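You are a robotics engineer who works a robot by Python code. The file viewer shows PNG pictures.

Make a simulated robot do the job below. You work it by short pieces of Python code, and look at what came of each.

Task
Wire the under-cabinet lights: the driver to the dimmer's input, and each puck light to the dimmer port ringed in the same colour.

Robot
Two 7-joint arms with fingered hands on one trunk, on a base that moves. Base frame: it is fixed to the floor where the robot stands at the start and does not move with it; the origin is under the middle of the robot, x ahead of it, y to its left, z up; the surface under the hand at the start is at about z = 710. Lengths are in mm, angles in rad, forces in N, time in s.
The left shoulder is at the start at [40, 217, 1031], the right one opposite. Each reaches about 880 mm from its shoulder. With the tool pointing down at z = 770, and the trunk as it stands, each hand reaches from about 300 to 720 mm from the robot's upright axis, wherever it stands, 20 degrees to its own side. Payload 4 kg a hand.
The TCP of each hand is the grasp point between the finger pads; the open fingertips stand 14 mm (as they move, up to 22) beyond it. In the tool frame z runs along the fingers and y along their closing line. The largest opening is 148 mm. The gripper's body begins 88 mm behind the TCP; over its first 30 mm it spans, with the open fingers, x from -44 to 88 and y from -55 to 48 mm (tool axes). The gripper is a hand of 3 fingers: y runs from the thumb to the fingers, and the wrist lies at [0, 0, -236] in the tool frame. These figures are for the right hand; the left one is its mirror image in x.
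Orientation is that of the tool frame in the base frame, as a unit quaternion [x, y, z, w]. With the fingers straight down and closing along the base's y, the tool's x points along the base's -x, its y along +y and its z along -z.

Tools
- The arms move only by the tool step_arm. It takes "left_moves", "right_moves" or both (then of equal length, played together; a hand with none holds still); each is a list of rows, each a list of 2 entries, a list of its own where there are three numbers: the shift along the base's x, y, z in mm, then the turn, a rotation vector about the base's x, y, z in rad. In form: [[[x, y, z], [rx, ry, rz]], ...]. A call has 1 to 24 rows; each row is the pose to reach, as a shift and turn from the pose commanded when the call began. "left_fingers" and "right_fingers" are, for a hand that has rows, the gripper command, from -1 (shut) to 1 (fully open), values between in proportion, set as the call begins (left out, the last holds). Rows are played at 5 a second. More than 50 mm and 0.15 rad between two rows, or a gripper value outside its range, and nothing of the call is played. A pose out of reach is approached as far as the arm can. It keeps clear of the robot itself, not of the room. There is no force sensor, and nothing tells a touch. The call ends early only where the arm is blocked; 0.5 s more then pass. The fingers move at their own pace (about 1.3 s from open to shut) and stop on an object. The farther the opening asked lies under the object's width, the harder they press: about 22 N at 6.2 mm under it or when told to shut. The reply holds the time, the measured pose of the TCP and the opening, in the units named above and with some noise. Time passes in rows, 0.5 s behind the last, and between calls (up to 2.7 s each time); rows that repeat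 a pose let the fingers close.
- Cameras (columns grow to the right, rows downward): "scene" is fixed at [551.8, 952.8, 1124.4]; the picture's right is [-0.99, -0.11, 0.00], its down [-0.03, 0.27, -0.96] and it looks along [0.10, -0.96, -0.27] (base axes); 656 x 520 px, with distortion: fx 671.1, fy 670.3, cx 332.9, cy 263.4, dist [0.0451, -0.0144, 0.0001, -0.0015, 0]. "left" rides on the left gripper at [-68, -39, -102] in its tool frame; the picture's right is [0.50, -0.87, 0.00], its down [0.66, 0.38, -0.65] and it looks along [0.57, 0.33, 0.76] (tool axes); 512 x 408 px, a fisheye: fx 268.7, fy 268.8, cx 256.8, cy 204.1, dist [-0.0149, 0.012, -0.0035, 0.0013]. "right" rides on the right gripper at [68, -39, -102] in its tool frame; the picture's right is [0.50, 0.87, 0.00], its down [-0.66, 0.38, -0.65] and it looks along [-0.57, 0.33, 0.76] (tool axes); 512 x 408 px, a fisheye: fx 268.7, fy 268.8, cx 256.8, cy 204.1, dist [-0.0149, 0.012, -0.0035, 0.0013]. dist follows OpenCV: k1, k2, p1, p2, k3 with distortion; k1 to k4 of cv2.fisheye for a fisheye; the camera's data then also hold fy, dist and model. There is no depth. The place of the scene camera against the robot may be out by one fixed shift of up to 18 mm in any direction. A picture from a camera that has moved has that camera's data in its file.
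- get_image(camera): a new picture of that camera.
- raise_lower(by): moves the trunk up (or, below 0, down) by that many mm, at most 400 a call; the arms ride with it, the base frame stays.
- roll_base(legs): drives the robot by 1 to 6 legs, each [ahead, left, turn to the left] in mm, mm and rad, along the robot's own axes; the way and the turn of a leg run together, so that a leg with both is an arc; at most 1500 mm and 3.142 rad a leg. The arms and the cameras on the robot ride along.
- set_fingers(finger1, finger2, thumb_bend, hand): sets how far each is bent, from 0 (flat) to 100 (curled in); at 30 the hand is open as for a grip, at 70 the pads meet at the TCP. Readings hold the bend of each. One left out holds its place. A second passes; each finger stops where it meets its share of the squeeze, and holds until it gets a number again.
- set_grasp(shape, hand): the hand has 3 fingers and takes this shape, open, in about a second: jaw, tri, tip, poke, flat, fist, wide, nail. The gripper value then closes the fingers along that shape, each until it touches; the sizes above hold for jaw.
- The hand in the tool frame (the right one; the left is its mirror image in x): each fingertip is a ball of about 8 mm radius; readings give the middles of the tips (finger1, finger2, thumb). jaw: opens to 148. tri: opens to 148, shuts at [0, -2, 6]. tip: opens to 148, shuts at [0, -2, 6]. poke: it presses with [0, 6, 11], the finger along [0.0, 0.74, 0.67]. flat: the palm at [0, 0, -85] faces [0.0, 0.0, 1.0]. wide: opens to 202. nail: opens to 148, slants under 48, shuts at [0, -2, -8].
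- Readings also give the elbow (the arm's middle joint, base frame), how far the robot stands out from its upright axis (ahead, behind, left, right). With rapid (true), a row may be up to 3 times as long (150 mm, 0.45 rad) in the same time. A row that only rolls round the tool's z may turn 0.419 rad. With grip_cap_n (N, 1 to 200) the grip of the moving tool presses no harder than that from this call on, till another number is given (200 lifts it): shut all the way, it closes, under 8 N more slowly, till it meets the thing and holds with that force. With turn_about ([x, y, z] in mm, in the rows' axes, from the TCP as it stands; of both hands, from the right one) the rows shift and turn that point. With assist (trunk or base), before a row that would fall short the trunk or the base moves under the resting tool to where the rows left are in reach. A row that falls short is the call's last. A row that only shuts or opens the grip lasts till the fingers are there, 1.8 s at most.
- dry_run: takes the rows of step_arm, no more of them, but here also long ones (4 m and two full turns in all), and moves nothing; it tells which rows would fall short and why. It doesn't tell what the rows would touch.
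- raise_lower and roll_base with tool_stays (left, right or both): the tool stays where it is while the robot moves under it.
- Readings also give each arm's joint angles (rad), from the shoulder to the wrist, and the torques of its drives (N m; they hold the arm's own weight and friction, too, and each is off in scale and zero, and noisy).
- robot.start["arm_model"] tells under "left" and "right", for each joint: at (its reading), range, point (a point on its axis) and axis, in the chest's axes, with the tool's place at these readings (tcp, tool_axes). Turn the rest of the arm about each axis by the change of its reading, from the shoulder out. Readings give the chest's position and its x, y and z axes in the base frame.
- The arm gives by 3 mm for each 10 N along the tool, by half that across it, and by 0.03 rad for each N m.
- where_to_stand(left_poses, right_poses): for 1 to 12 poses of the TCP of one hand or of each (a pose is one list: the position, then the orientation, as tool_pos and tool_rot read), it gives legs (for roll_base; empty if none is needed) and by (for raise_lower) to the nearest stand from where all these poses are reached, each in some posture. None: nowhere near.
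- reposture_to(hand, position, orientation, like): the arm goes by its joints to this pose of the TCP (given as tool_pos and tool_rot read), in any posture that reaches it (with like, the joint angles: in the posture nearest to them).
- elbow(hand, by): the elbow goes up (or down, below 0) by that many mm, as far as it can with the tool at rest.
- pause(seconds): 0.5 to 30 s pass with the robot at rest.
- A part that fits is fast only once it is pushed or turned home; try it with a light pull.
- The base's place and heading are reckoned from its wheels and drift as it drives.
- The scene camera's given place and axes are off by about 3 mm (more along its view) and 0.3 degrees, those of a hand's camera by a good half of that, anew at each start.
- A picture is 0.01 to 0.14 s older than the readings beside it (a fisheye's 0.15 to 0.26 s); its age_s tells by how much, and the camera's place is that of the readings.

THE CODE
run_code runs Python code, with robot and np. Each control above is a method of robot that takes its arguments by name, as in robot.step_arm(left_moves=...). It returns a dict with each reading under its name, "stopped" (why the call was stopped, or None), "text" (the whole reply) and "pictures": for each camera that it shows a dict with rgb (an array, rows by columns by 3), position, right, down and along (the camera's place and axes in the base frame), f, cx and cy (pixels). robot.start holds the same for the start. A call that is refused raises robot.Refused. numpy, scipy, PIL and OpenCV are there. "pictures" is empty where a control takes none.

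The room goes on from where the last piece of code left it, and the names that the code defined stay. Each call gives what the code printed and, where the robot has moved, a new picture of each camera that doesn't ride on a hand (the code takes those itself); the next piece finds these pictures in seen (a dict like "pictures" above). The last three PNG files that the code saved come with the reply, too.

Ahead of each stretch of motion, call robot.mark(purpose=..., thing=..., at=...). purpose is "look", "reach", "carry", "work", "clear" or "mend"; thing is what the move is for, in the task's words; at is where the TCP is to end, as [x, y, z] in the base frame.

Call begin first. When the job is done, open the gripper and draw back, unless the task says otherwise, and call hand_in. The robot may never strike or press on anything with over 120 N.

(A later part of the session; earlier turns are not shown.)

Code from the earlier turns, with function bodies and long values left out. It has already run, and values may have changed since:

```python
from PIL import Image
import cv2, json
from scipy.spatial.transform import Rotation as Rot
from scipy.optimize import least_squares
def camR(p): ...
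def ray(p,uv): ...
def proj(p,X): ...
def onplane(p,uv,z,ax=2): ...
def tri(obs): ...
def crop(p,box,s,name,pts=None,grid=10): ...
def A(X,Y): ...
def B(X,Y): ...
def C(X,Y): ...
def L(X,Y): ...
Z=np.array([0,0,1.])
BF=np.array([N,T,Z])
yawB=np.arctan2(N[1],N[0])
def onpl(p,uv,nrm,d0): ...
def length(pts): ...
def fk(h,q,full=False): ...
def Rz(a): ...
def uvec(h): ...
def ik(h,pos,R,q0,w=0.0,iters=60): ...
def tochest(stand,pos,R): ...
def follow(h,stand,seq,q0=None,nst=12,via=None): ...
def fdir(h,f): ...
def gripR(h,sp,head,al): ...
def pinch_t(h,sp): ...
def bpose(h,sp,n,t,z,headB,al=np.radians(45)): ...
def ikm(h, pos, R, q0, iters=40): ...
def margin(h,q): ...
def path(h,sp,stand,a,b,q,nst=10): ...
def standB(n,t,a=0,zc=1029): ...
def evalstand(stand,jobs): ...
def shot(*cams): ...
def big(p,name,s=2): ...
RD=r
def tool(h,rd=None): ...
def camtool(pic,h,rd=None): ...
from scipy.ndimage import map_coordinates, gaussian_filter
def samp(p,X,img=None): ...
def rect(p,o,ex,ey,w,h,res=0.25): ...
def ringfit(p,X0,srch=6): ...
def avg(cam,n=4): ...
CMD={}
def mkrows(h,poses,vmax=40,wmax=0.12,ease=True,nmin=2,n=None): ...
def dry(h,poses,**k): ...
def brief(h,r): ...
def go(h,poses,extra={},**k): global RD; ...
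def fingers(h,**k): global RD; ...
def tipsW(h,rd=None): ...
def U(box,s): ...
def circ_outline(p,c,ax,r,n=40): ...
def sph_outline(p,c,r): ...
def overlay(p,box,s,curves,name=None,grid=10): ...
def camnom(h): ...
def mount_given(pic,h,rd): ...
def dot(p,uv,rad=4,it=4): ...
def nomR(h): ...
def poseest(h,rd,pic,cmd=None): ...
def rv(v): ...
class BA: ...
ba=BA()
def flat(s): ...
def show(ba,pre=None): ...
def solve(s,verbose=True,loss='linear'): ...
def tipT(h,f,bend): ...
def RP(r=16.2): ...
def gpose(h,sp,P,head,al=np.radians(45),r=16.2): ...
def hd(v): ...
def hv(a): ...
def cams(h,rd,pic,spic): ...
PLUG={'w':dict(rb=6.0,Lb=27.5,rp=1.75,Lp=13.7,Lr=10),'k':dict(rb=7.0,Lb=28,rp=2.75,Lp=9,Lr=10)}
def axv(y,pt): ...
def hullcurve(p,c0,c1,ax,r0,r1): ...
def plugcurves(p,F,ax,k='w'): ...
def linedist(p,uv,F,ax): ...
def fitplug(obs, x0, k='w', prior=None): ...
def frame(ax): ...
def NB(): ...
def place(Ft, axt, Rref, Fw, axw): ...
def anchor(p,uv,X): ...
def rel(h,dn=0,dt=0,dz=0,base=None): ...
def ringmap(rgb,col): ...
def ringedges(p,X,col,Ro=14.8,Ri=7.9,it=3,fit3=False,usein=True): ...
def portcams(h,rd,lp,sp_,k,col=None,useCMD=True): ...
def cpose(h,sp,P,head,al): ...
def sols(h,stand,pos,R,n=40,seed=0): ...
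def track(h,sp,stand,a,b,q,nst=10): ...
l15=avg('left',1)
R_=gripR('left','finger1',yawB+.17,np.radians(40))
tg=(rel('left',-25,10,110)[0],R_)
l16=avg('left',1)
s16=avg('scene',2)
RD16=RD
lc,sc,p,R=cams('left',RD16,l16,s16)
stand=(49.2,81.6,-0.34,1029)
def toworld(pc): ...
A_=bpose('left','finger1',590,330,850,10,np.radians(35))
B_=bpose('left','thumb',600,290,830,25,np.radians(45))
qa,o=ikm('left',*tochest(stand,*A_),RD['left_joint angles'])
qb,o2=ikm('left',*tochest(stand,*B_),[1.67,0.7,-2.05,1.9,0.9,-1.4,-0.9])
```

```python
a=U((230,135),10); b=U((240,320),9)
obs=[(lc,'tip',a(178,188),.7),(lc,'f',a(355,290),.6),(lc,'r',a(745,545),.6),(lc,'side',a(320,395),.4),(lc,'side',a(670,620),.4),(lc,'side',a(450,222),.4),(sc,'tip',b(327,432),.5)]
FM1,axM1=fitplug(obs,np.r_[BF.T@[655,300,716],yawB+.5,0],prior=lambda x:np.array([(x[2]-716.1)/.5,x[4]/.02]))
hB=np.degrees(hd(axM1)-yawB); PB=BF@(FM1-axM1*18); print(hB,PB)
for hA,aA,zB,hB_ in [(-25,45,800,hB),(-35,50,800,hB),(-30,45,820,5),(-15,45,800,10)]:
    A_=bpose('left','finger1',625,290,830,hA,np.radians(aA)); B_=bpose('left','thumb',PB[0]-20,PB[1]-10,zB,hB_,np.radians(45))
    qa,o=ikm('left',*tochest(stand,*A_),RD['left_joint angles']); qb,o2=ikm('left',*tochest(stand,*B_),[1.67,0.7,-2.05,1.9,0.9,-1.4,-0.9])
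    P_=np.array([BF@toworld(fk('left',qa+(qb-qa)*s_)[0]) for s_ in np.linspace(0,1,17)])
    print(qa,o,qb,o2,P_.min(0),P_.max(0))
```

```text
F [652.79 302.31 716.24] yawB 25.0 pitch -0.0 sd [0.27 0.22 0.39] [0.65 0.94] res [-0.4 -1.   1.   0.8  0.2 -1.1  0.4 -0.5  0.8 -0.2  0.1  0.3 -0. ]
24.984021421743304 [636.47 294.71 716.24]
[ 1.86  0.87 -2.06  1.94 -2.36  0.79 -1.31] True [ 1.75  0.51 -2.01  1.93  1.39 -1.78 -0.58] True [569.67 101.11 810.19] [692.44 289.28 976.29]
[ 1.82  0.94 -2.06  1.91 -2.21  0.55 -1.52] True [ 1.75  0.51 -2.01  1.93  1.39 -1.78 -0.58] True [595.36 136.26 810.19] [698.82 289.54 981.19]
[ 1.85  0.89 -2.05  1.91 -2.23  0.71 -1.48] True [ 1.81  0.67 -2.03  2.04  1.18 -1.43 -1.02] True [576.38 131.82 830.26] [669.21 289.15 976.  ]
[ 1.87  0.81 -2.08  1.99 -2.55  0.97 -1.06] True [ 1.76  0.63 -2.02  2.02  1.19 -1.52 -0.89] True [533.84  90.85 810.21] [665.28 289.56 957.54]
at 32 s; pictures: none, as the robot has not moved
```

```python
def gv(r): return float((r-8)/37-1)
def quat(R): return Rot.from_matrix(R).as_quat().round(5).tolist()
A_=bpose('left','finger1',615,292,835,-33,np.radians(49)); B_=bpose('left','thumb',605,282,810,15,np.radians(45))
qb,o2=ikm('left',*tochest(stand,*B_),[1.67,0.7,-2.05,1.9,0.9,-1.4,-0.9])
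R_=gripR('left','finger1',yawB+.12,np.radians(42))
robot.mark(purpose='mend',thing='plug of the cable for the red puck light',at=B_[0].round().tolist())
r=go('left',[(rel('left',-2,0,35)[0],R_),A_],vmax=30)
r=robot.reposture_to(hand='left',position=B_[0].round(1).tolist(),orientation=quat(B_[1]),like=qb.round(3).tolist()); RD=r; CMD['left']=B_; brief('left',r); print(r['text'])
l17=avg('left',1); s17=avg('scene',2); RD17=RD
big(l17,'a.png')
```

```text
left stopped None pos [677.9  70.9 845.5] err(n,t,z) [ 0.41 -0.2   0.22] roterr [-4.18 -3.33 -2.37] q [1.881, 0.939, -2.093, 1.981, -2.306, 0.607, -1.401] bend [26.0, 61.0, 61.0]
left stopped None pos [665.8  67.1 820. ] err(n,t,z) [-0.57  1.23 -0.18] roterr [0.7  3.47 1.23] q [1.782, 0.586, -2.004, 2.061, 1.3, -1.688, -0.714] bend [26.0, 61.0, 61.0]
t: 40.1
left_tool_pos: [665.8, 67.1, 820.0]
left_tool_rot: [-0.629, 0.678, -0.279, 0.26]
left_gripper_width: 86.6
left_shape: fingers
left_bend: [26.0, 61.0, 61.0]
left_fingertips: [[-74.6, 43.8, 4.3], [20.5, 12.1, 6.8], [0.4, -25.2, 5.9]]
left_joint angles: [1.782, 0.586, -2.004, 2.061, 1.3, -1.688, -0.714]
left_joint torques: [12.18, -1.04, 8.76, -0.32, -0.77, -0.61, 0.05]
left_elbow: [518.8, 342.1, 1082.2]
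right_tool_pos: [421.1, -175.4, 1075.7]
right_tool_rot: [0.169, 0.986, 0.001, -0.001]
right_gripper_width: 148.0
right_shape: jaw
right_bend: [30.0, 30.0, 30.0]
right_fingertips: [[71.1, 40.5, 5.5], [-71.7, 41.4, 5.8], [0.0, -81.7, 6.1]]
right_joint angles: [2.147, 0.49, -1.496, 1.625, -1.916, 2.375, 1.918]
right_joint torques: [14.47, -2.32, 4.71, -1.69, 0.07, 0.1, -0.14]
right_elbow: [233.7, -361.3, 1214.4]
trunk travel left (down, up): [-200.0, 306.0]
robot x, y, heading: [49.2, 81.6, -0.34]
stands out: [618.0, 276.0, 469.0, 429.0]
chest position: [56.6, 83.4, 1031.6]
chest axes: [[0.9432, -0.3323, -0.0046], [0.3323, 0.9432, -0.0001], [0.0044, -0.0014, 1.0]]
at 40 s; pictures: scene, a.png
```

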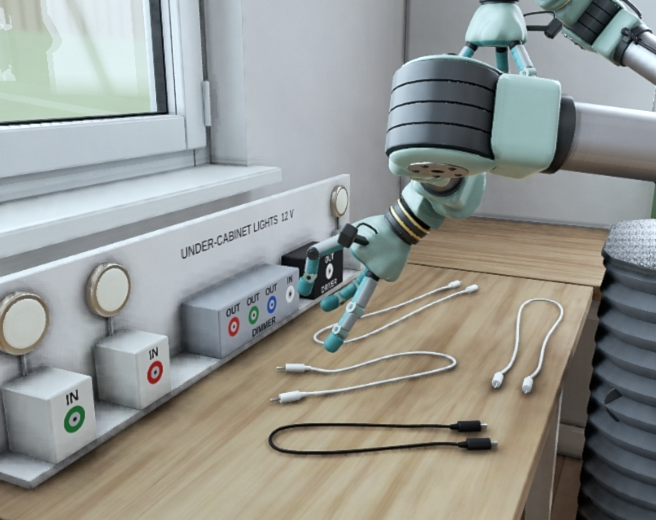

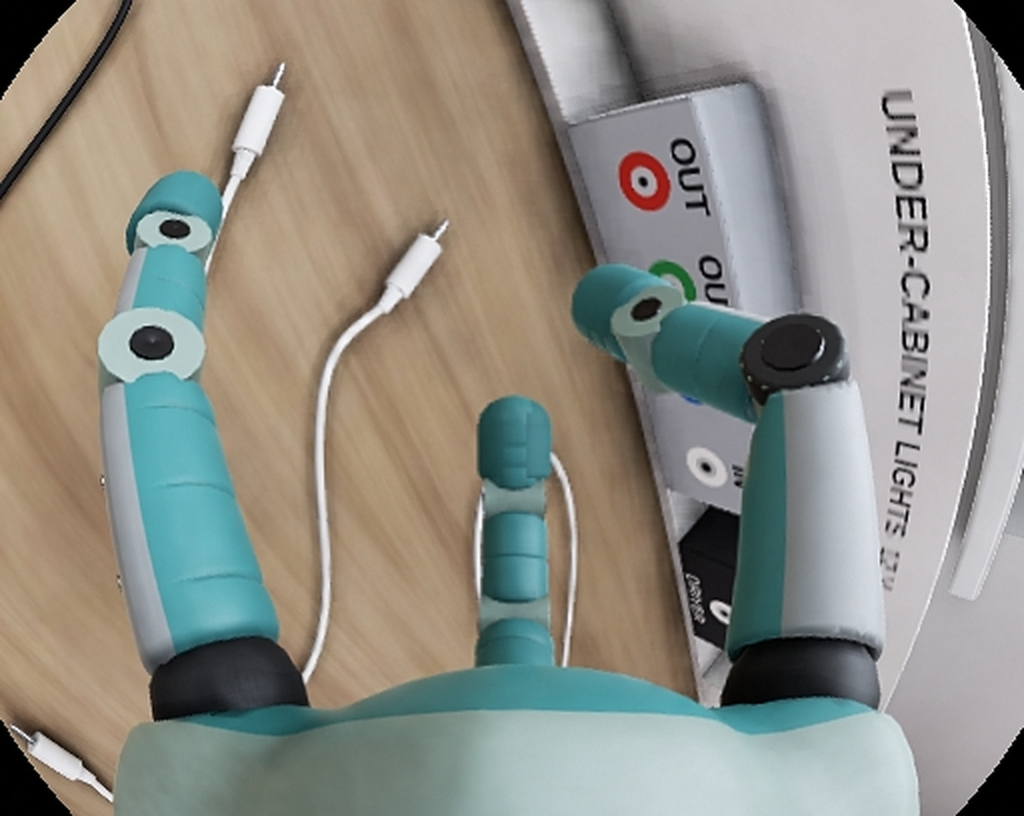

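```python
def tealmask(rgb,d=3):
    f=rgb.astype(float); m=((f[...,1]-f[...,0])>14)&((f[...,2]-f[...,0])>14)&(np.abs(f[...,2]-f[...,1])<.25*f[...,1])&((f[...,1]-f[...,0])>.22*f[...,1])
    return cv2.dilate(m.astype(np.uint8),np.ones((d,d)))
def silpts(p,F,ax,k):
    m=PLUG[k]; v=F-ax*m['Lb']/2-p['position']; sd=np.cross(ax,v); sd/=np.linalg.norm(sd); up=np.cross(sd,ax); up*=np.sign(up@v)  # up: away from camera
    out=[]
    for s_ in np.linspace(2,m['Lb']-2,9):
        for g in(-1,1): out.append((F-ax*s_+g*sd*m['rb'],g*sd))
    for end,sg,rmin in((0,1,m['rp']+1.2),(m['Lb'],-1,4.9)):
        c=F-ax*end; vv=c-p['position']; far=1 if (vv@ax)*sg<0 else -1   # rim that forms the outline
        for y in (rmin,(rmin+m['rb']-.6)/2,m['rb']-.6):
            if y>m['rb']-.5: continue
            for g in(-1,1): out.append((c+g*sd*y+far*up*np.sqrt(m['rb']**2-y*y),ax*sg))
    return out
def autoplug(cs,F,ax,k='w',prior=None,it=5,extra=None,chan=None,w0=4.):
    x=np.r_[F,hd(ax),np.arcsin(ax[2])]
    maps=[(gaussian_filter((c['rgb'][...,2].astype(float) if k=='w' else -c['rgb'][...,0].astype(float)),.5),tealmask(c['rgb'])) for c in cs]
    for j in range(it):
        M=[]
        for ci,c in enumerate(cs):
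            img,tm=maps[ci]; mmpx=np.linalg.norm(x[:3]-c['position'])/c['f']; w=max(1.6,(w0 if j<2 else 1.5)/mmpx)
            for i,(Xp,nr) in enumerate(silpts(c,x[:3],axv(*x[3:]),k)):
                u0=proj(c,Xp); n_=proj(c,Xp+nr*.5)-u0; n_/=np.linalg.norm(n_); tt=np.arange(-w,w+.01,.1); uv=u0+tt[:,None]*n_
                if (uv<1).any() or (uv[:,0]>img.shape[1]-2).any() or (uv[:,1]>img.shape[0]-2).any(): continue
                if tm[uv[:,1].round().astype(int),uv[:,0].round().astype(int)].any(): continue
                v=map_coordinates(img,[uv[:,1],uv[:,0]],order=3,prefilter=False); g=-np.gradient(v,.1); m_=g.argmax()
                if g[m_]<10 or m_ in(0,len(g)-1): continue
                M.append((ci,i,uv[m_],n_))
        def f(y):
            SP=[silpts(c,y[:3],axv(*y[3:]),k) for c in cs]; UV=[proj(c,np.array([q[0] for q in s_])) for c,s_ in zip(cs,SP)]
            r_=[((UV[ci][i]-uv)@n_+y_b[ci])/.6 for ci,i,uv,n_ in M]
            return np.r_[r_,prior(y) if prior else [],extra(y) if extra else []]
        y_b=np.zeros(len(cs)); o=least_squares(f,x,x_scale=[1,1,1,.03,.03],loss='soft_l1'); x=o.x
    sd=np.sqrt(np.diag(np.linalg.inv(o.jac.T@o.jac)))
    print('F',BF@x[:3],'yawB',round(np.degrees(x[3]-yawB),1),'pitch',round(np.degrees(x[4]),1),'sd',sd[:3],np.degrees(sd[3:]),'n',[sum(m[0]==i for m in M) for i in range(len(cs))],'rms',np.std(o.fun).round(2))
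    return x[:3],axv(*x[3:])
def ontable(k='w',sg=.5): return lambda x:np.array([(x[2]-710.3-PLUG[k]['rb'])/sg,x[4]/.01])
def view(cs,F,ax,k='w',name='a.png',balls=[],half=38,more=[]):
    ims=[]
    for c in cs:
        u=proj(c,F-ax*10); hp=int(half*c['f']/np.linalg.norm(F-c['position'])); box=(int(u[0])-hp,int(u[1])-hp,int(u[0])+hp,int(u[1])+hp); s_=max(1,int(round(700/(2*hp))))
        im=overlay(c,box,s_,plugcurves(c,F,ax,k)+[sph_outline(c,b_,8) for b_ in balls]+[proj(c,m) for m in more]); ims.append(im); print('box',box,s_)
    W=Image.new('RGB',(sum(i.width for i in ims),max(i.height for i in ims))); x0=0
    for i in ims: W.paste(i,(x0,0)); x0+=i.width
    W.save(name)
def cams(h,rd,pic,spic):
    p,R=poseest(h,rd,pic); R=Rot.from_matrix(np.array([R,R,CMD[h][1]])).mean().as_matrix(); p=(2*p+CMD[h][0])/3
    return ba.handcam(h,p,R,pic),ba.cam('scene',spic),p,R
lc,sc,p,R=cams('left',RD17,l17,s17)
F,ax=autoplug([lc,sc],FM1,axM1,prior=ontable()); view([lc,sc],F,ax)
autoplug([lc],FM1,axM1,prior=ontable());autoplug([sc],FM1,axM1,prior=ontable())
for k in('Dr','Din'): 
    uv=ringedges(lc,ba.point(k),'r' if k=='Dr' else 'w',usein=k=='Dr'); print(k,uv,proj(lc,ba.point(k)))
```

```text
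F [653.73 301.08 716.04] yawB 25.2 pitch -0.0 sd [0.18 0.28 0.3 ] [0.95 0.55] n [30, 20] rms 0.34
box (165, 86, 251, 172) 8
box (266, 341, 318, 393) 13
F [653.88 301.13 715.95] yawB 25.3 pitch 0.0 sd [0.26 0.3  0.5 ] [0.96 0.57] n [30] rms 0.24
F [653.33 301.13 716.06] yawB 24.6 pitch -0.0 sd [0.36 1.59 0.5 ] [3.93 0.56] n [20] rms 0.19
Dr (array([321.33,  90.43]), array([14.59,  7.5 ]), 144, np.float64(0.1219710899277912)) [321.    89.72]
Din (array([352.74, 233.2 ]), array([14.74,  7.9 ]), 72, np.float64(0.1535603227467844)) [352.52 232.78]
at 40 s; pictures: a.png
```

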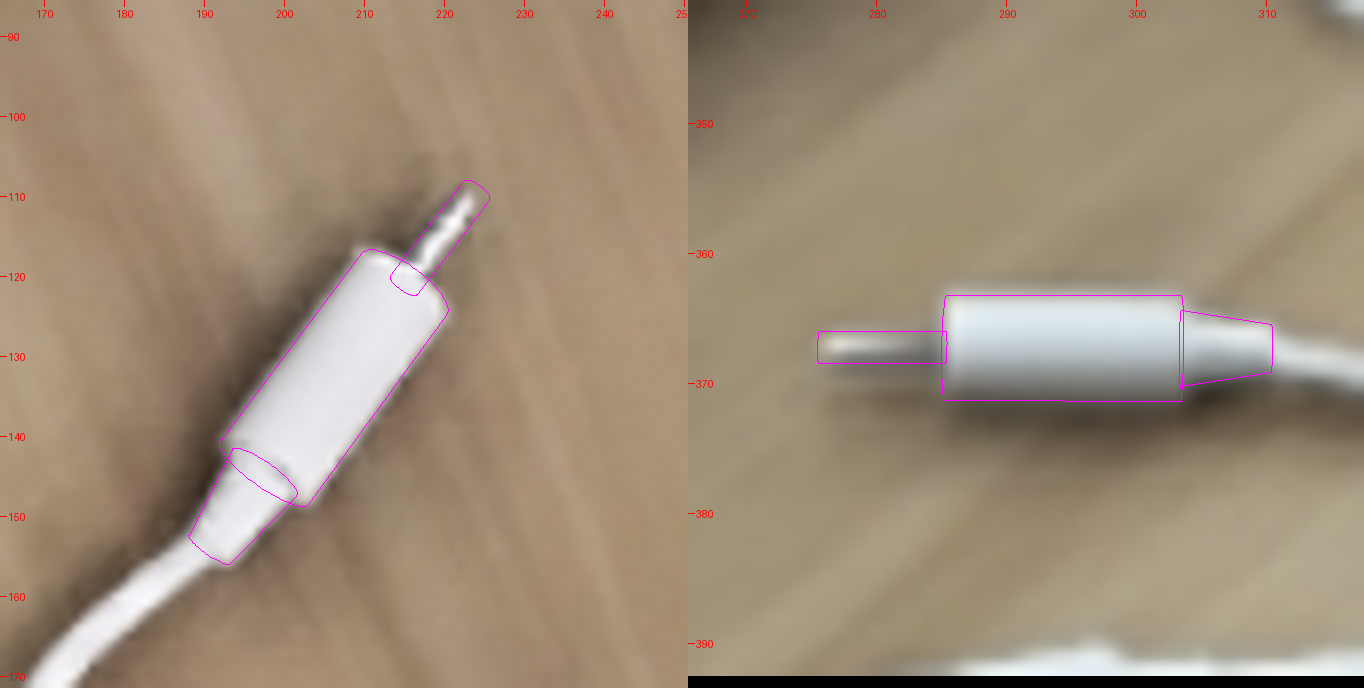

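```python
RO=18.5
def pickpose(h,F,ax,s=19.5,z=717.0,al=45,r=RO):
    Pp=F-hv(hd(ax))*s; Pp[2]=z; return gpose(h,'thumb',Pp,hd(ax),np.radians(al),r)
g=pickpose('left',F,ax); FP,axP=F,ax
robot.mark(purpose='reach',thing='plug of the cable for the red puck light',at=g[0].round().tolist())
r=go('left',[(g[0]+Z*22,g[1]),(g[0]+Z*8,g[1]),g],vmax=12,extra=dict(left_fingers=gv(RO)))
l18=avg('left',1); s18=avg('scene',2); RD18=RD
print(r['left_fingertips'],r['left_joint torques'],r['left_shape'])
lc,sc,p,R=cams('left',RD,l18,s18); F,ax=autoplug([lc],FP,axP,prior=ontable(sg=.1))
def reltips(h,p,R,F,ax):
    tw=[p+R@np.array(x) for x in RD[h+'_fingertips']]; print('tips rel',np.array([frame(ax).T@(x-F) for x in tw]).round(1).tolist()); return tw
tw=reltips('left',p,R,F,ax); view([lc,sc],F,ax,balls=tw)
```

```text
left stopped None pos [699.   67.5 727.6] err(n,t,z) [-0.89  1.27 -0.18] roterr [5.15 1.47 0.01] q [1.587, 0.475, -2.049, 1.796, 1.194, -1.667, -0.595] bend [66.0, 69.0, 65.0]
[[-14.3, 7.5, 4.1], [10.9, 6.5, 4.2], [0.1, -14.5, 3.9]] [12.49, -0.05, 8.69, -0.92, -0.82, -0.43, -0.04] jaw
F [652.9  302.35 716.06] yawB 23.7 pitch -0.0 sd [0.17 0.3  0.1 ] [1.78 0.57] n [14] rms 0.72
tips rel [[-19.7, 12.8, 3.6], [-18.3, -12.4, 4.1], [-3.9, -1.2, 19.2]]
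box (179, 98, 319, 238) 5
box (266, 341, 318, 393) 13
at 43 s; pictures: scene, a.png
```

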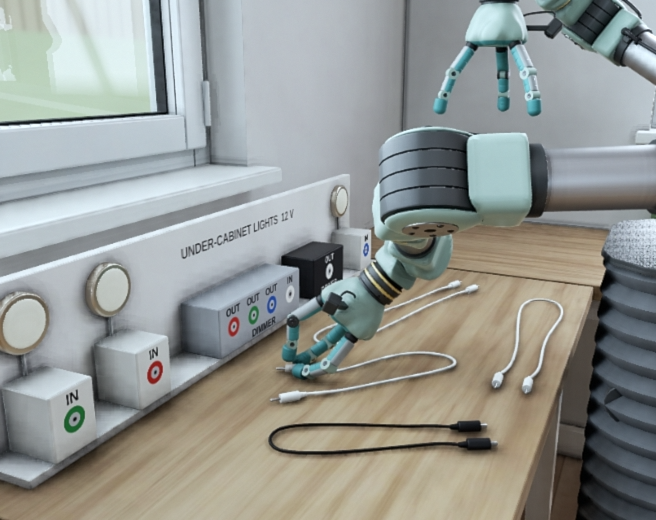

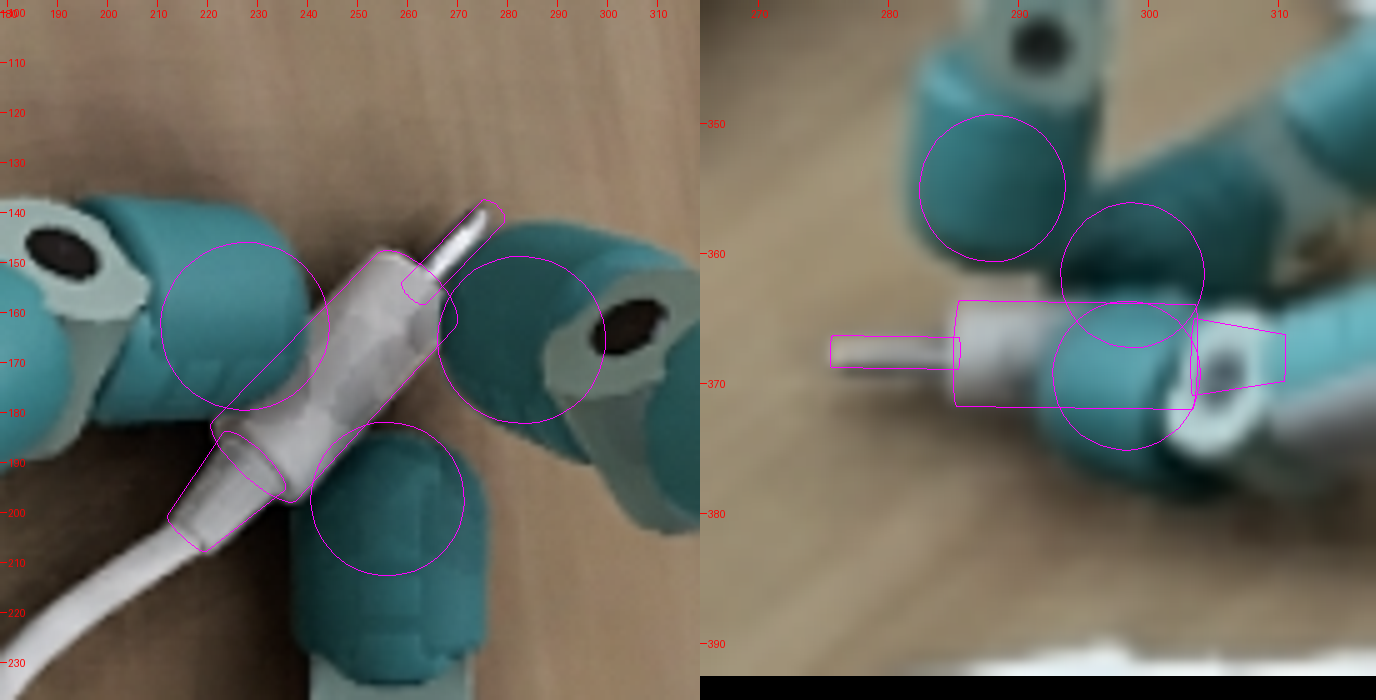

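```python
print(RD['left_gripper_width'],gv(RO)); big(l18,'a.png')
```

```text
20.7 -0.7162162162162162
at 43 s; pictures: a.png
```

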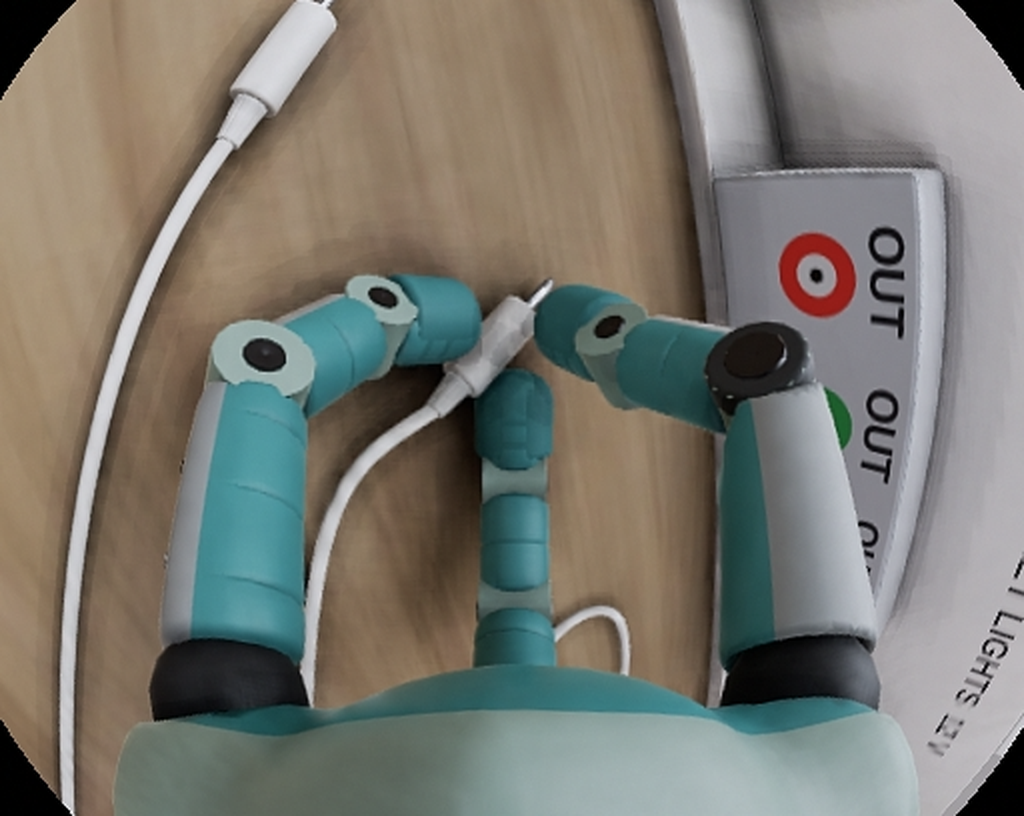

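```python
r=go('left',[rel('left',0,0,-2.2)],nmin=1,ease=False); print(r['left_fingertips'],r['left_joint torques'],r['left_gripper_width'])
r=fingers('left',finger1=68,finger2=68,thumb_bend=58); brief('left',r); print(r['left_joint torques'])
l19=avg('left',1); s19=avg('scene',2); RD19=RD
lc,sc,p,R=cams('left',RD,l19,s19); F,ax=autoplug([lc],FP,axP,prior=ontable(sg=.1))
tw=reltips('left',p,R,F,ax); view([lc,sc],F,ax,balls=tw)
```

```text
left stopped None pos [698.7  67.  728. ] err(n,t,z) [-1.01  0.7   2.42] roterr [ 2.73  0.48 -1.07] q [1.585, 0.475, -2.047, 1.796, 1.192, -1.669, -0.593] bend [65.0, 65.0, 64.0]
[[-14.9, 8.8, 4.5], [15.0, 8.8, 4.9], [-0.4, -18.0, 5.4]] [10.69, 0.28, 7.23, -0.1, -0.11, 0.08, 0.0] 20.6
[67.0, 67.0, 57.0] [[-11.3, 5.1, 8.8], [11.0, 5.3, 7.9], [-0.5, -32.2, 5.9]] None
left stopped None pos [698.6  65.5 727.7] err(n,t,z) [-0.61 -0.75  2.12] roterr [ 2.73  0.48 -1.07] q [1.585, 0.473, -2.047, 1.798, 1.194, -1.67, -0.592] bend [67.0, 67.0, 57.0]
[11.15, 0.14, 6.56, -0.95, 0.03, -0.04, 0.01]
F [656.1  302.86 716.05] yawB 27.4 pitch 0.0 sd [0.19 0.25 0.1 ] [1.77 0.57] n [11] rms 0.35
tips rel [[-17.7, 11.3, 1.4], [-19.4, -10.9, 1.8], [6.2, -0.5, 29.8]]
box (185, 94, 325, 234) 5
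box (264, 341, 316, 393) 13
at 44 s; pictures: scene, a.png
```

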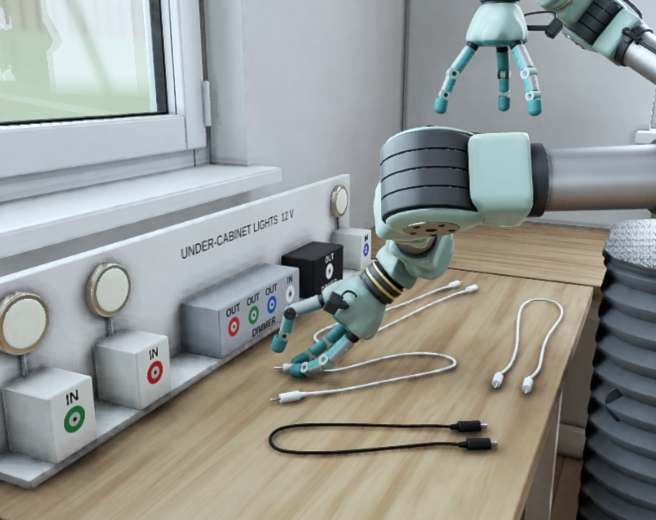

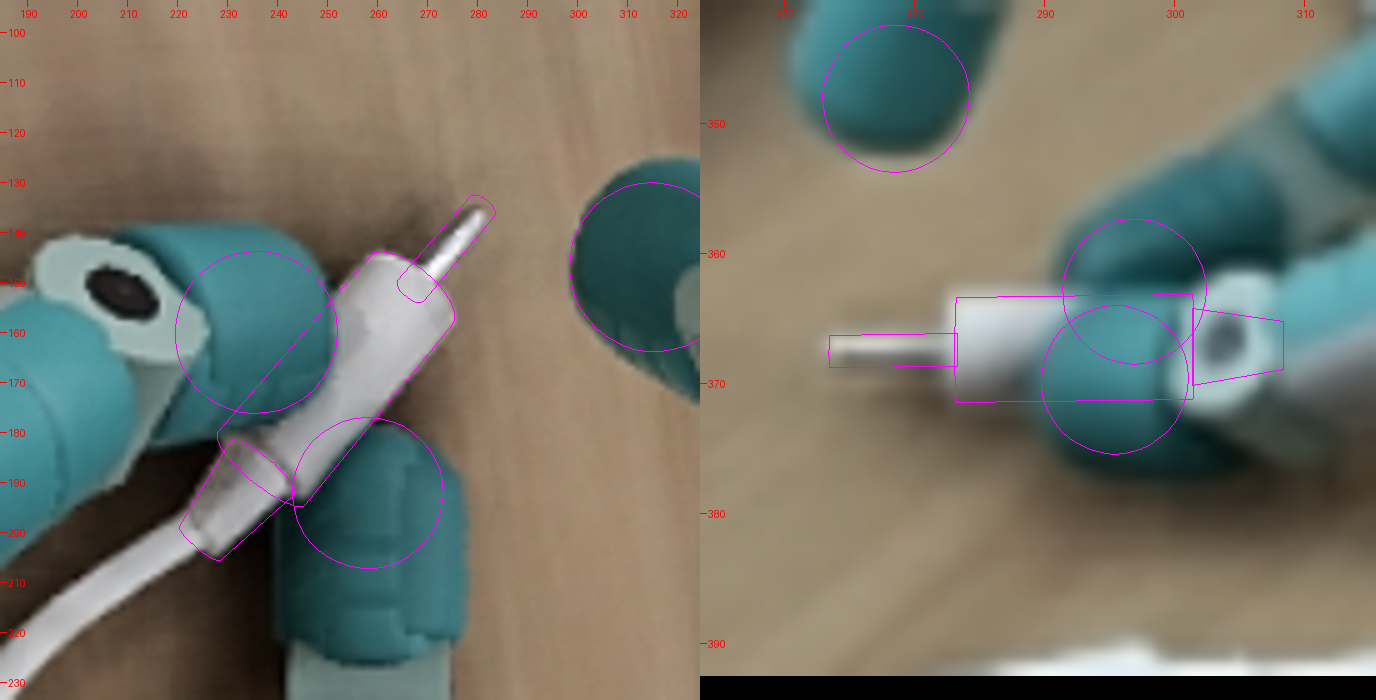

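```python
Ft=R.T@(F-p); axt=R.T@ax; print(Ft,axt)
robot.mark(purpose='carry',thing='plug to the dimmer port ringed red',at=(ba.point('Dr')-NB()*50).round().tolist())
fingers('left',thumb_bend=33)
X=ba.point('Dr')
up=(p+Z*22,CMD['left'][1])
mid=place(Ft,axt,CMD['left'][1],X-NB()*55+Z*1,hv(yawB+.1))
tg=place(Ft,axt,CMD['left'][1],X-NB()*(14+10),NB())
print('tips',np.array([tg[0]+tg[1]@np.array(x) for x in RD['left_fingertips']])@BF.T)
r=go('left',[up,mid,tg],vmax=13,wmax=.1)
l20=avg('left',2); s20=avg('scene',3); RD20=RD
print(r['left_fingertips'],r['left_joint torques'])
lc,sc,p,R,X=portcams('left',RD,l20,s20,'Dr')
F=p+R@Ft; ax=R@axt; tw=reltips('left',p,R,F,ax); view([lc,sc],F+ax*0,ax,balls=tw,half=42,more=[[X-NB()*s_ for s_ in range(0,70,5)]])
crop(l20,(200,100,310,220),9,'b.png')
```

```text
[-0.68 -6.76 22.59] [-0.04 -0.71  0.71]
[67.0, 67.0, 43.0] [[-11.4, 6.9, 6.2], [11.4, 7.3, 6.5], [0.0, -73.0, 7.0]] None
tips [[699.37 306.67 763.86]
 [698.45 283.89 763.36]
 [755.96 293.14 819.8 ]]
left stopped None pos [757.4  47.1 772.4] err(n,t,z) [-0.31 -0.14 -0.72] roterr [1.92 3.49 4.71] q [1.646, 0.637, -1.984, 1.693, 1.021, -1.073, -1.4] bend [68.0, 67.0, 33.0]
[[-9.5, 5.3, 5.6], [12.2, 7.7, 5.5], [-0.3, -81.3, 5.7]] [12.7, -0.59, 9.68, -0.98, -0.79, -0.06, -0.04]
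ring [295.48 121.22] [14.03  7.23] 144 0.07
cam shift [-2.21 -0.39 -1.6 ]
tips rel [[-20.2, 9.6, 3.5], [-22.8, -12.0, 1.9], [40.7, -2.1, 64.7]]
box (178, 87, 332, 241) 5
box (226, 303, 282, 359) 12
at 48 s; pictures: scene, a.png, b.png
```

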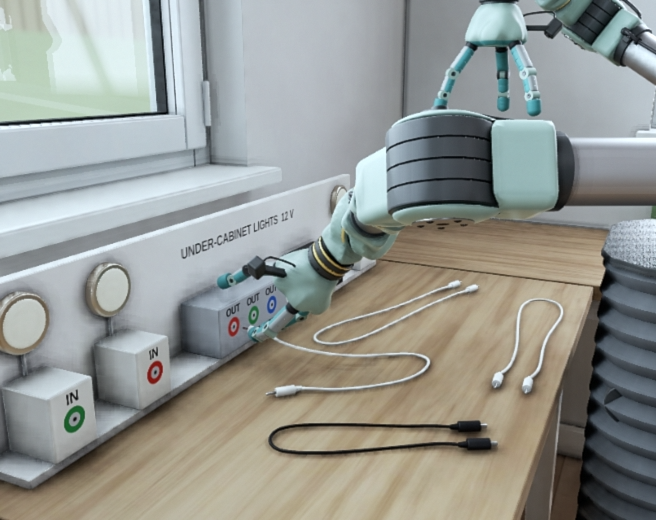

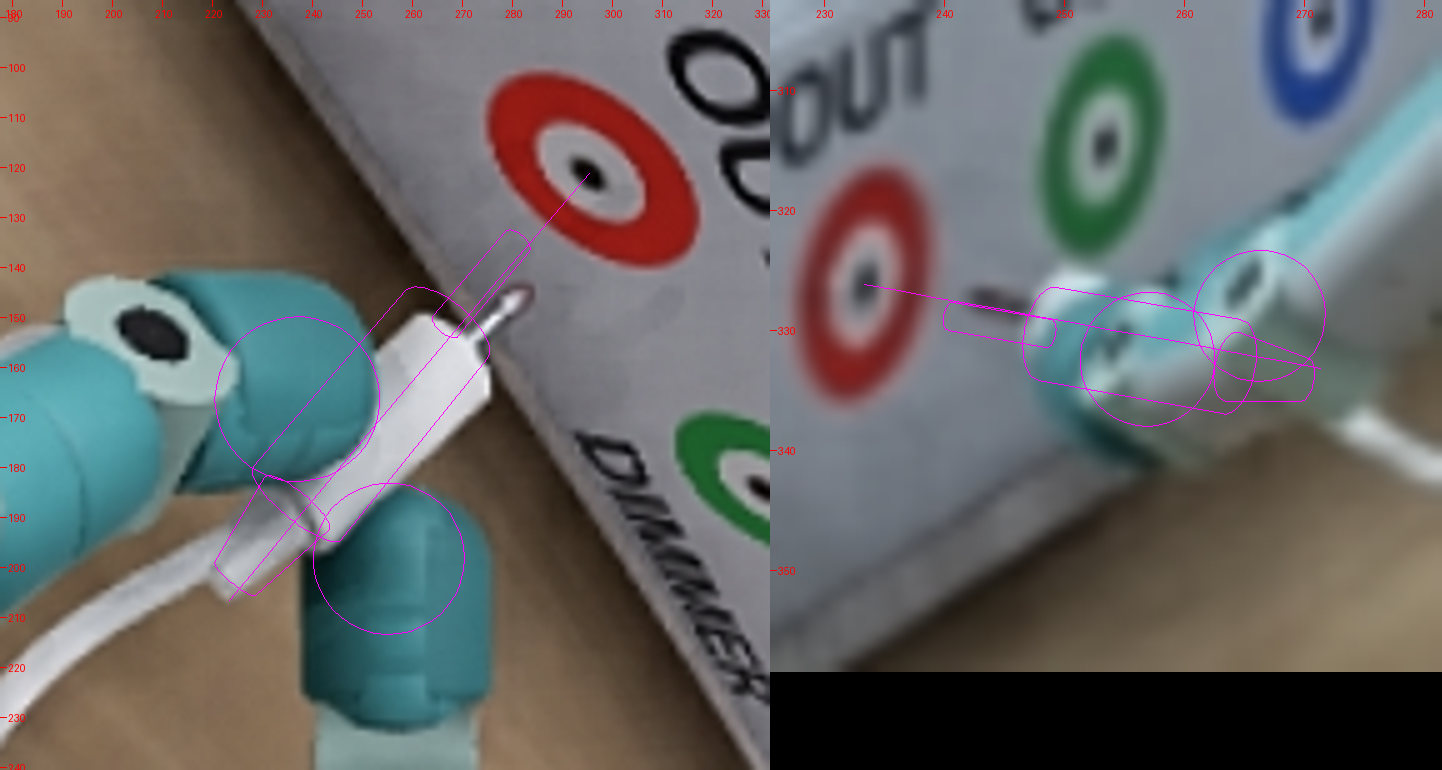

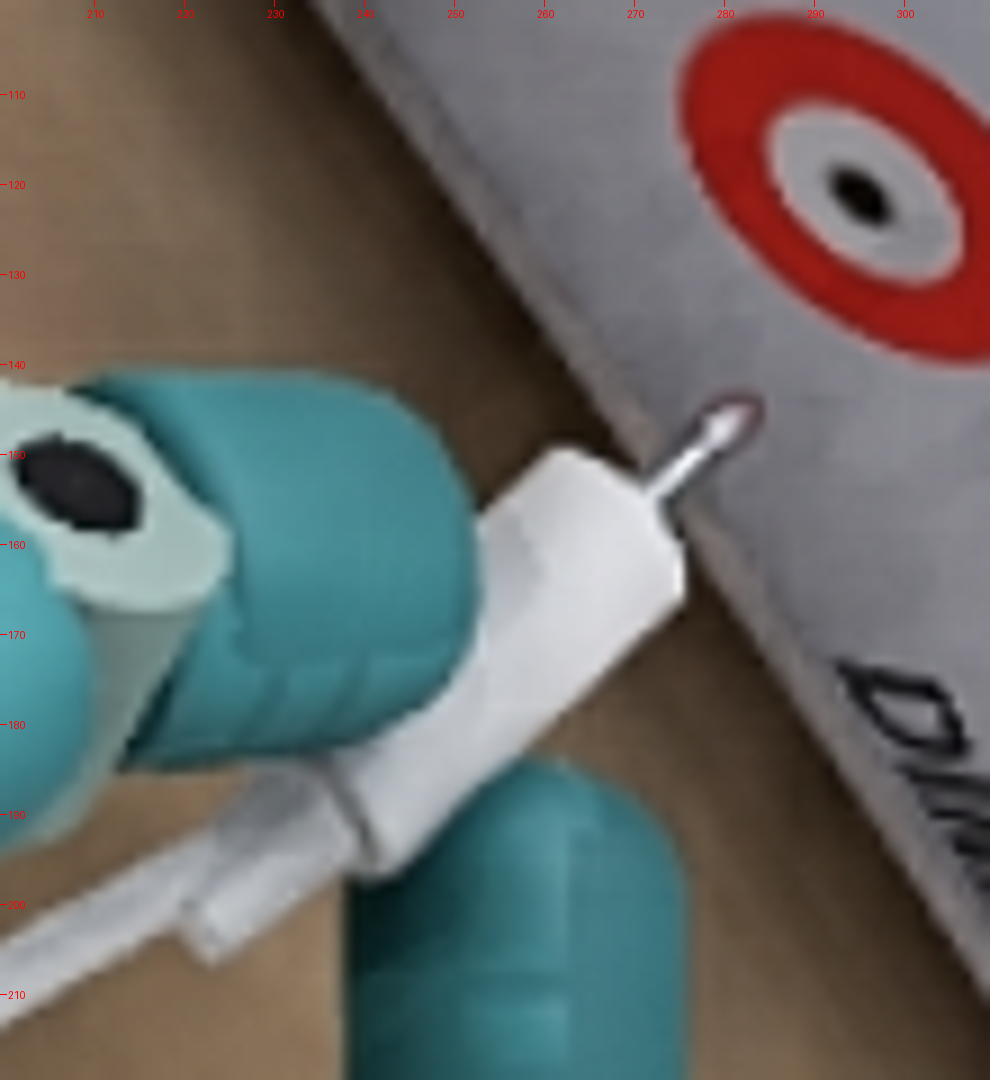

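```python
l20b=avg('left',2); s20=avg('scene',3)
print(l20['position'],l20b['position'],l20['sd'],l20b['sd'])
lc,sc,p,R,X=portcams('left',RD,l20b,s20,'Dr')
F,ax=autoplug([lc],p+R@Ft,R@axt,prior=lambda x:np.r_[(x[:3]-(p+R@Ft))/2,x[4]/.1])
tw=reltips('left',p,R,F,ax); view([lc,sc],F+ax*0,ax,balls=tw,half=42,more=[[X-NB()*s_ for s_ in range(0,70,5)]])
crop(l20b,(200,100,320,220),9,'b.png'); crop(s20,(222,310,282,345),18,'c.png')
```

```text
[740.9 128.  872.7] [740.9 128.  872.7] [0. 0. 0.] [0. 0. 0.]
ring [295.48 121.22] [14.03  7.23] 144 0.07
cam shift [-2.21 -0.39 -1.6 ]
F [715.25 292.18 760.33] yawB -10.8 pitch -3.3 sd [0.62 1.15 1.28] [2.82 4.19] n [13] rms 0.6
tips rel [[-20.0, 9.0, 2.0], [-18.4, -12.7, 0.5], [38.5, 9.3, 66.5]]
box (178, 92, 332, 246) 5
box (228, 302, 284, 358) 12
at 48 s; pictures: a.png, b.png, c.png
```

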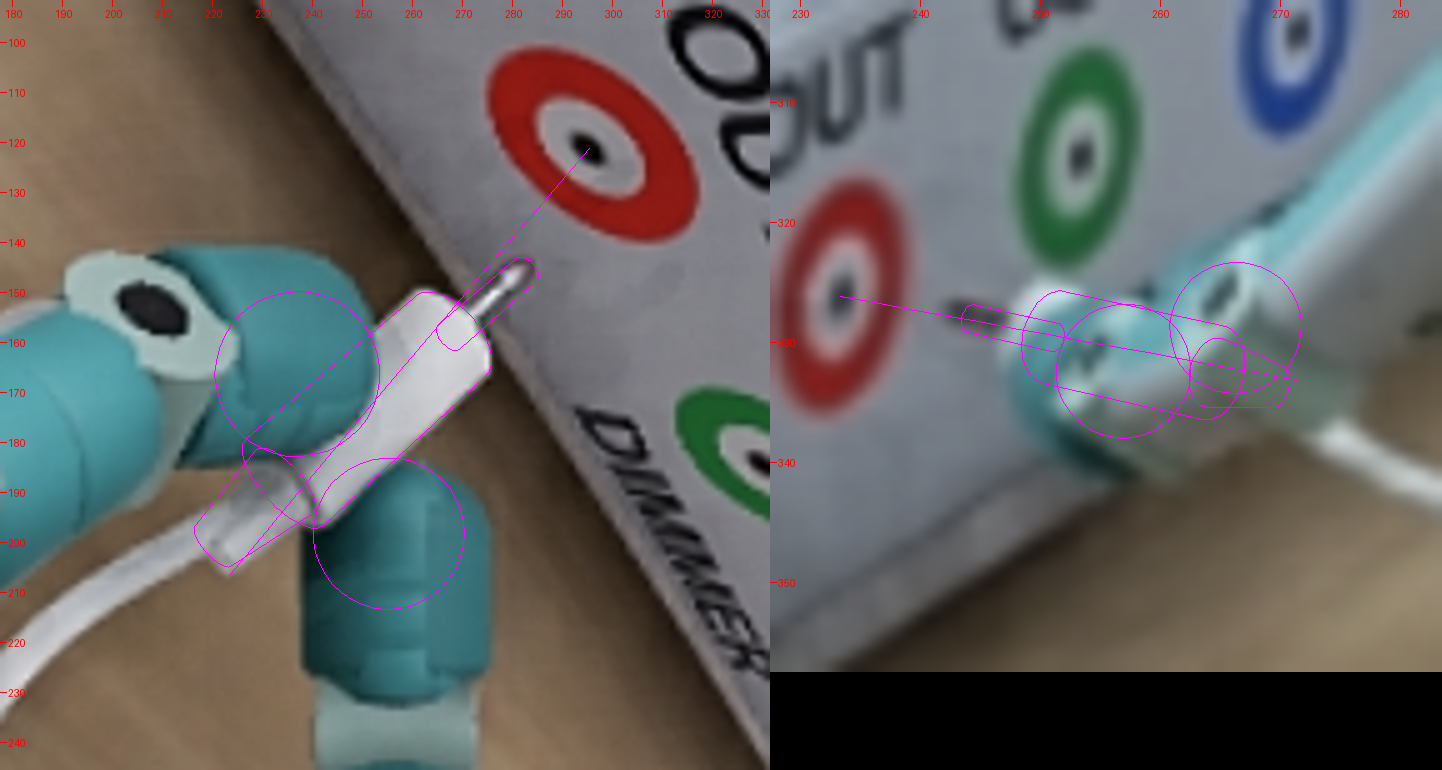

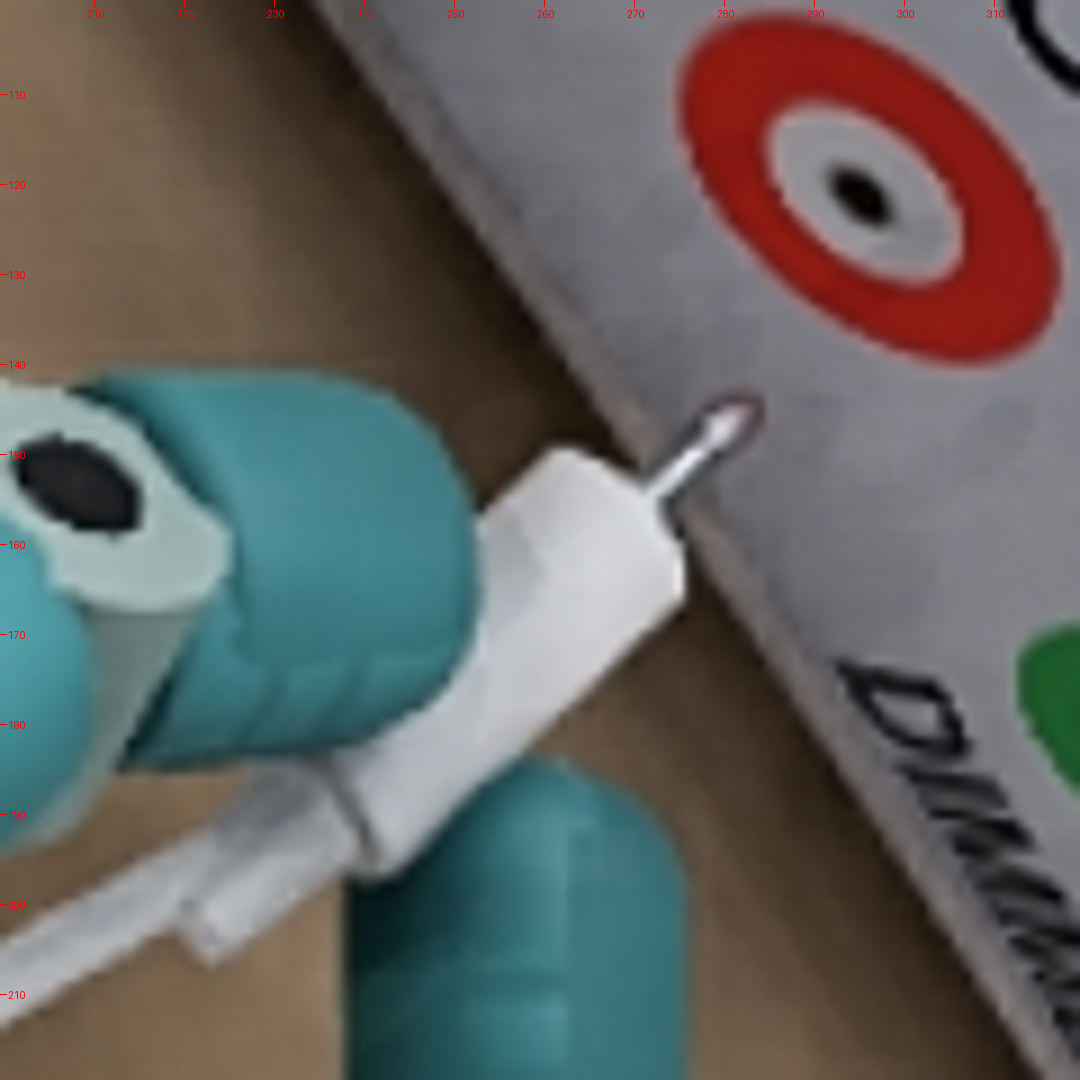

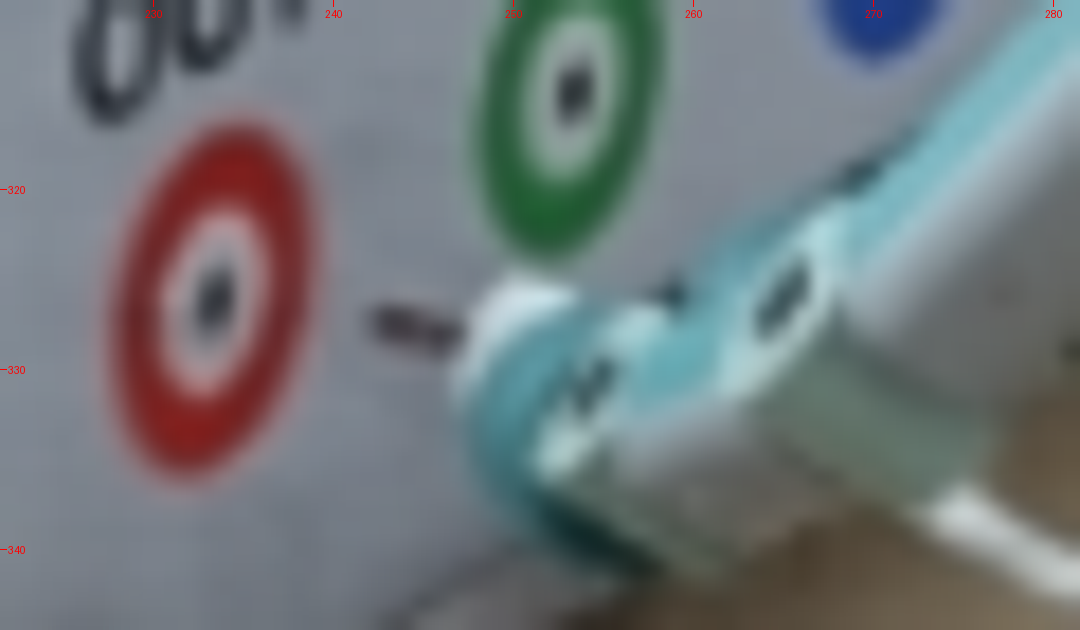

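```python
r=fingers('left',finger1=70,finger2=70); print(r['left_joint torques'])
l21=avg('left',2); s21=avg('scene',3); RD21=RD; print(l21['age_s'],s21['age_s'])
lc,sc,p,R,X=portcams('left',RD,l21,s21,'Dr')
F,ax=autoplug([lc],F+ax*1.5,ax,prior=lambda x:np.r_[(x[:3]-(p+R@Ft))/2,x[4]/.1])
tw=reltips('left',p,R,F,ax); view([lc,sc],F+ax*0,ax,balls=tw,half=42,more=[[X-NB()*s_ for s_ in range(0,70,5)]])
crop(l21,(200,100,320,220),9,'b.png'); crop(s21,(222,310,282,345),18,'c.png')
```

```text
[70.0, 69.0, 33.0] [[-5.3, 5.0, 6.5], [6.6, 5.8, 6.5], [-0.3, -81.3, 5.7]] None
[13.17, -0.2, 9.37, -1.18, -0.79, -0.1, 0.05]
0.198 0.102
ring [291.48 125.2 ] [14.58  7.52] 144 0.08
cam shift [ 0.22  0.57 -0.17]
F [720.27 296.08 761.74] yawB -12.7 pitch -0.0 sd [2. 2. 2.] [5.74 5.73] n [1] rms 0.0
tips rel [[-20.2, 0.8, 3.1], [-18.5, -11.0, 2.5], [40.2, 7.3, 64.6]]
box (176, 84, 330, 238) 5
box (223, 302, 279, 358) 12
at 49 s; pictures: scene, a.png, b.png, c.png
```

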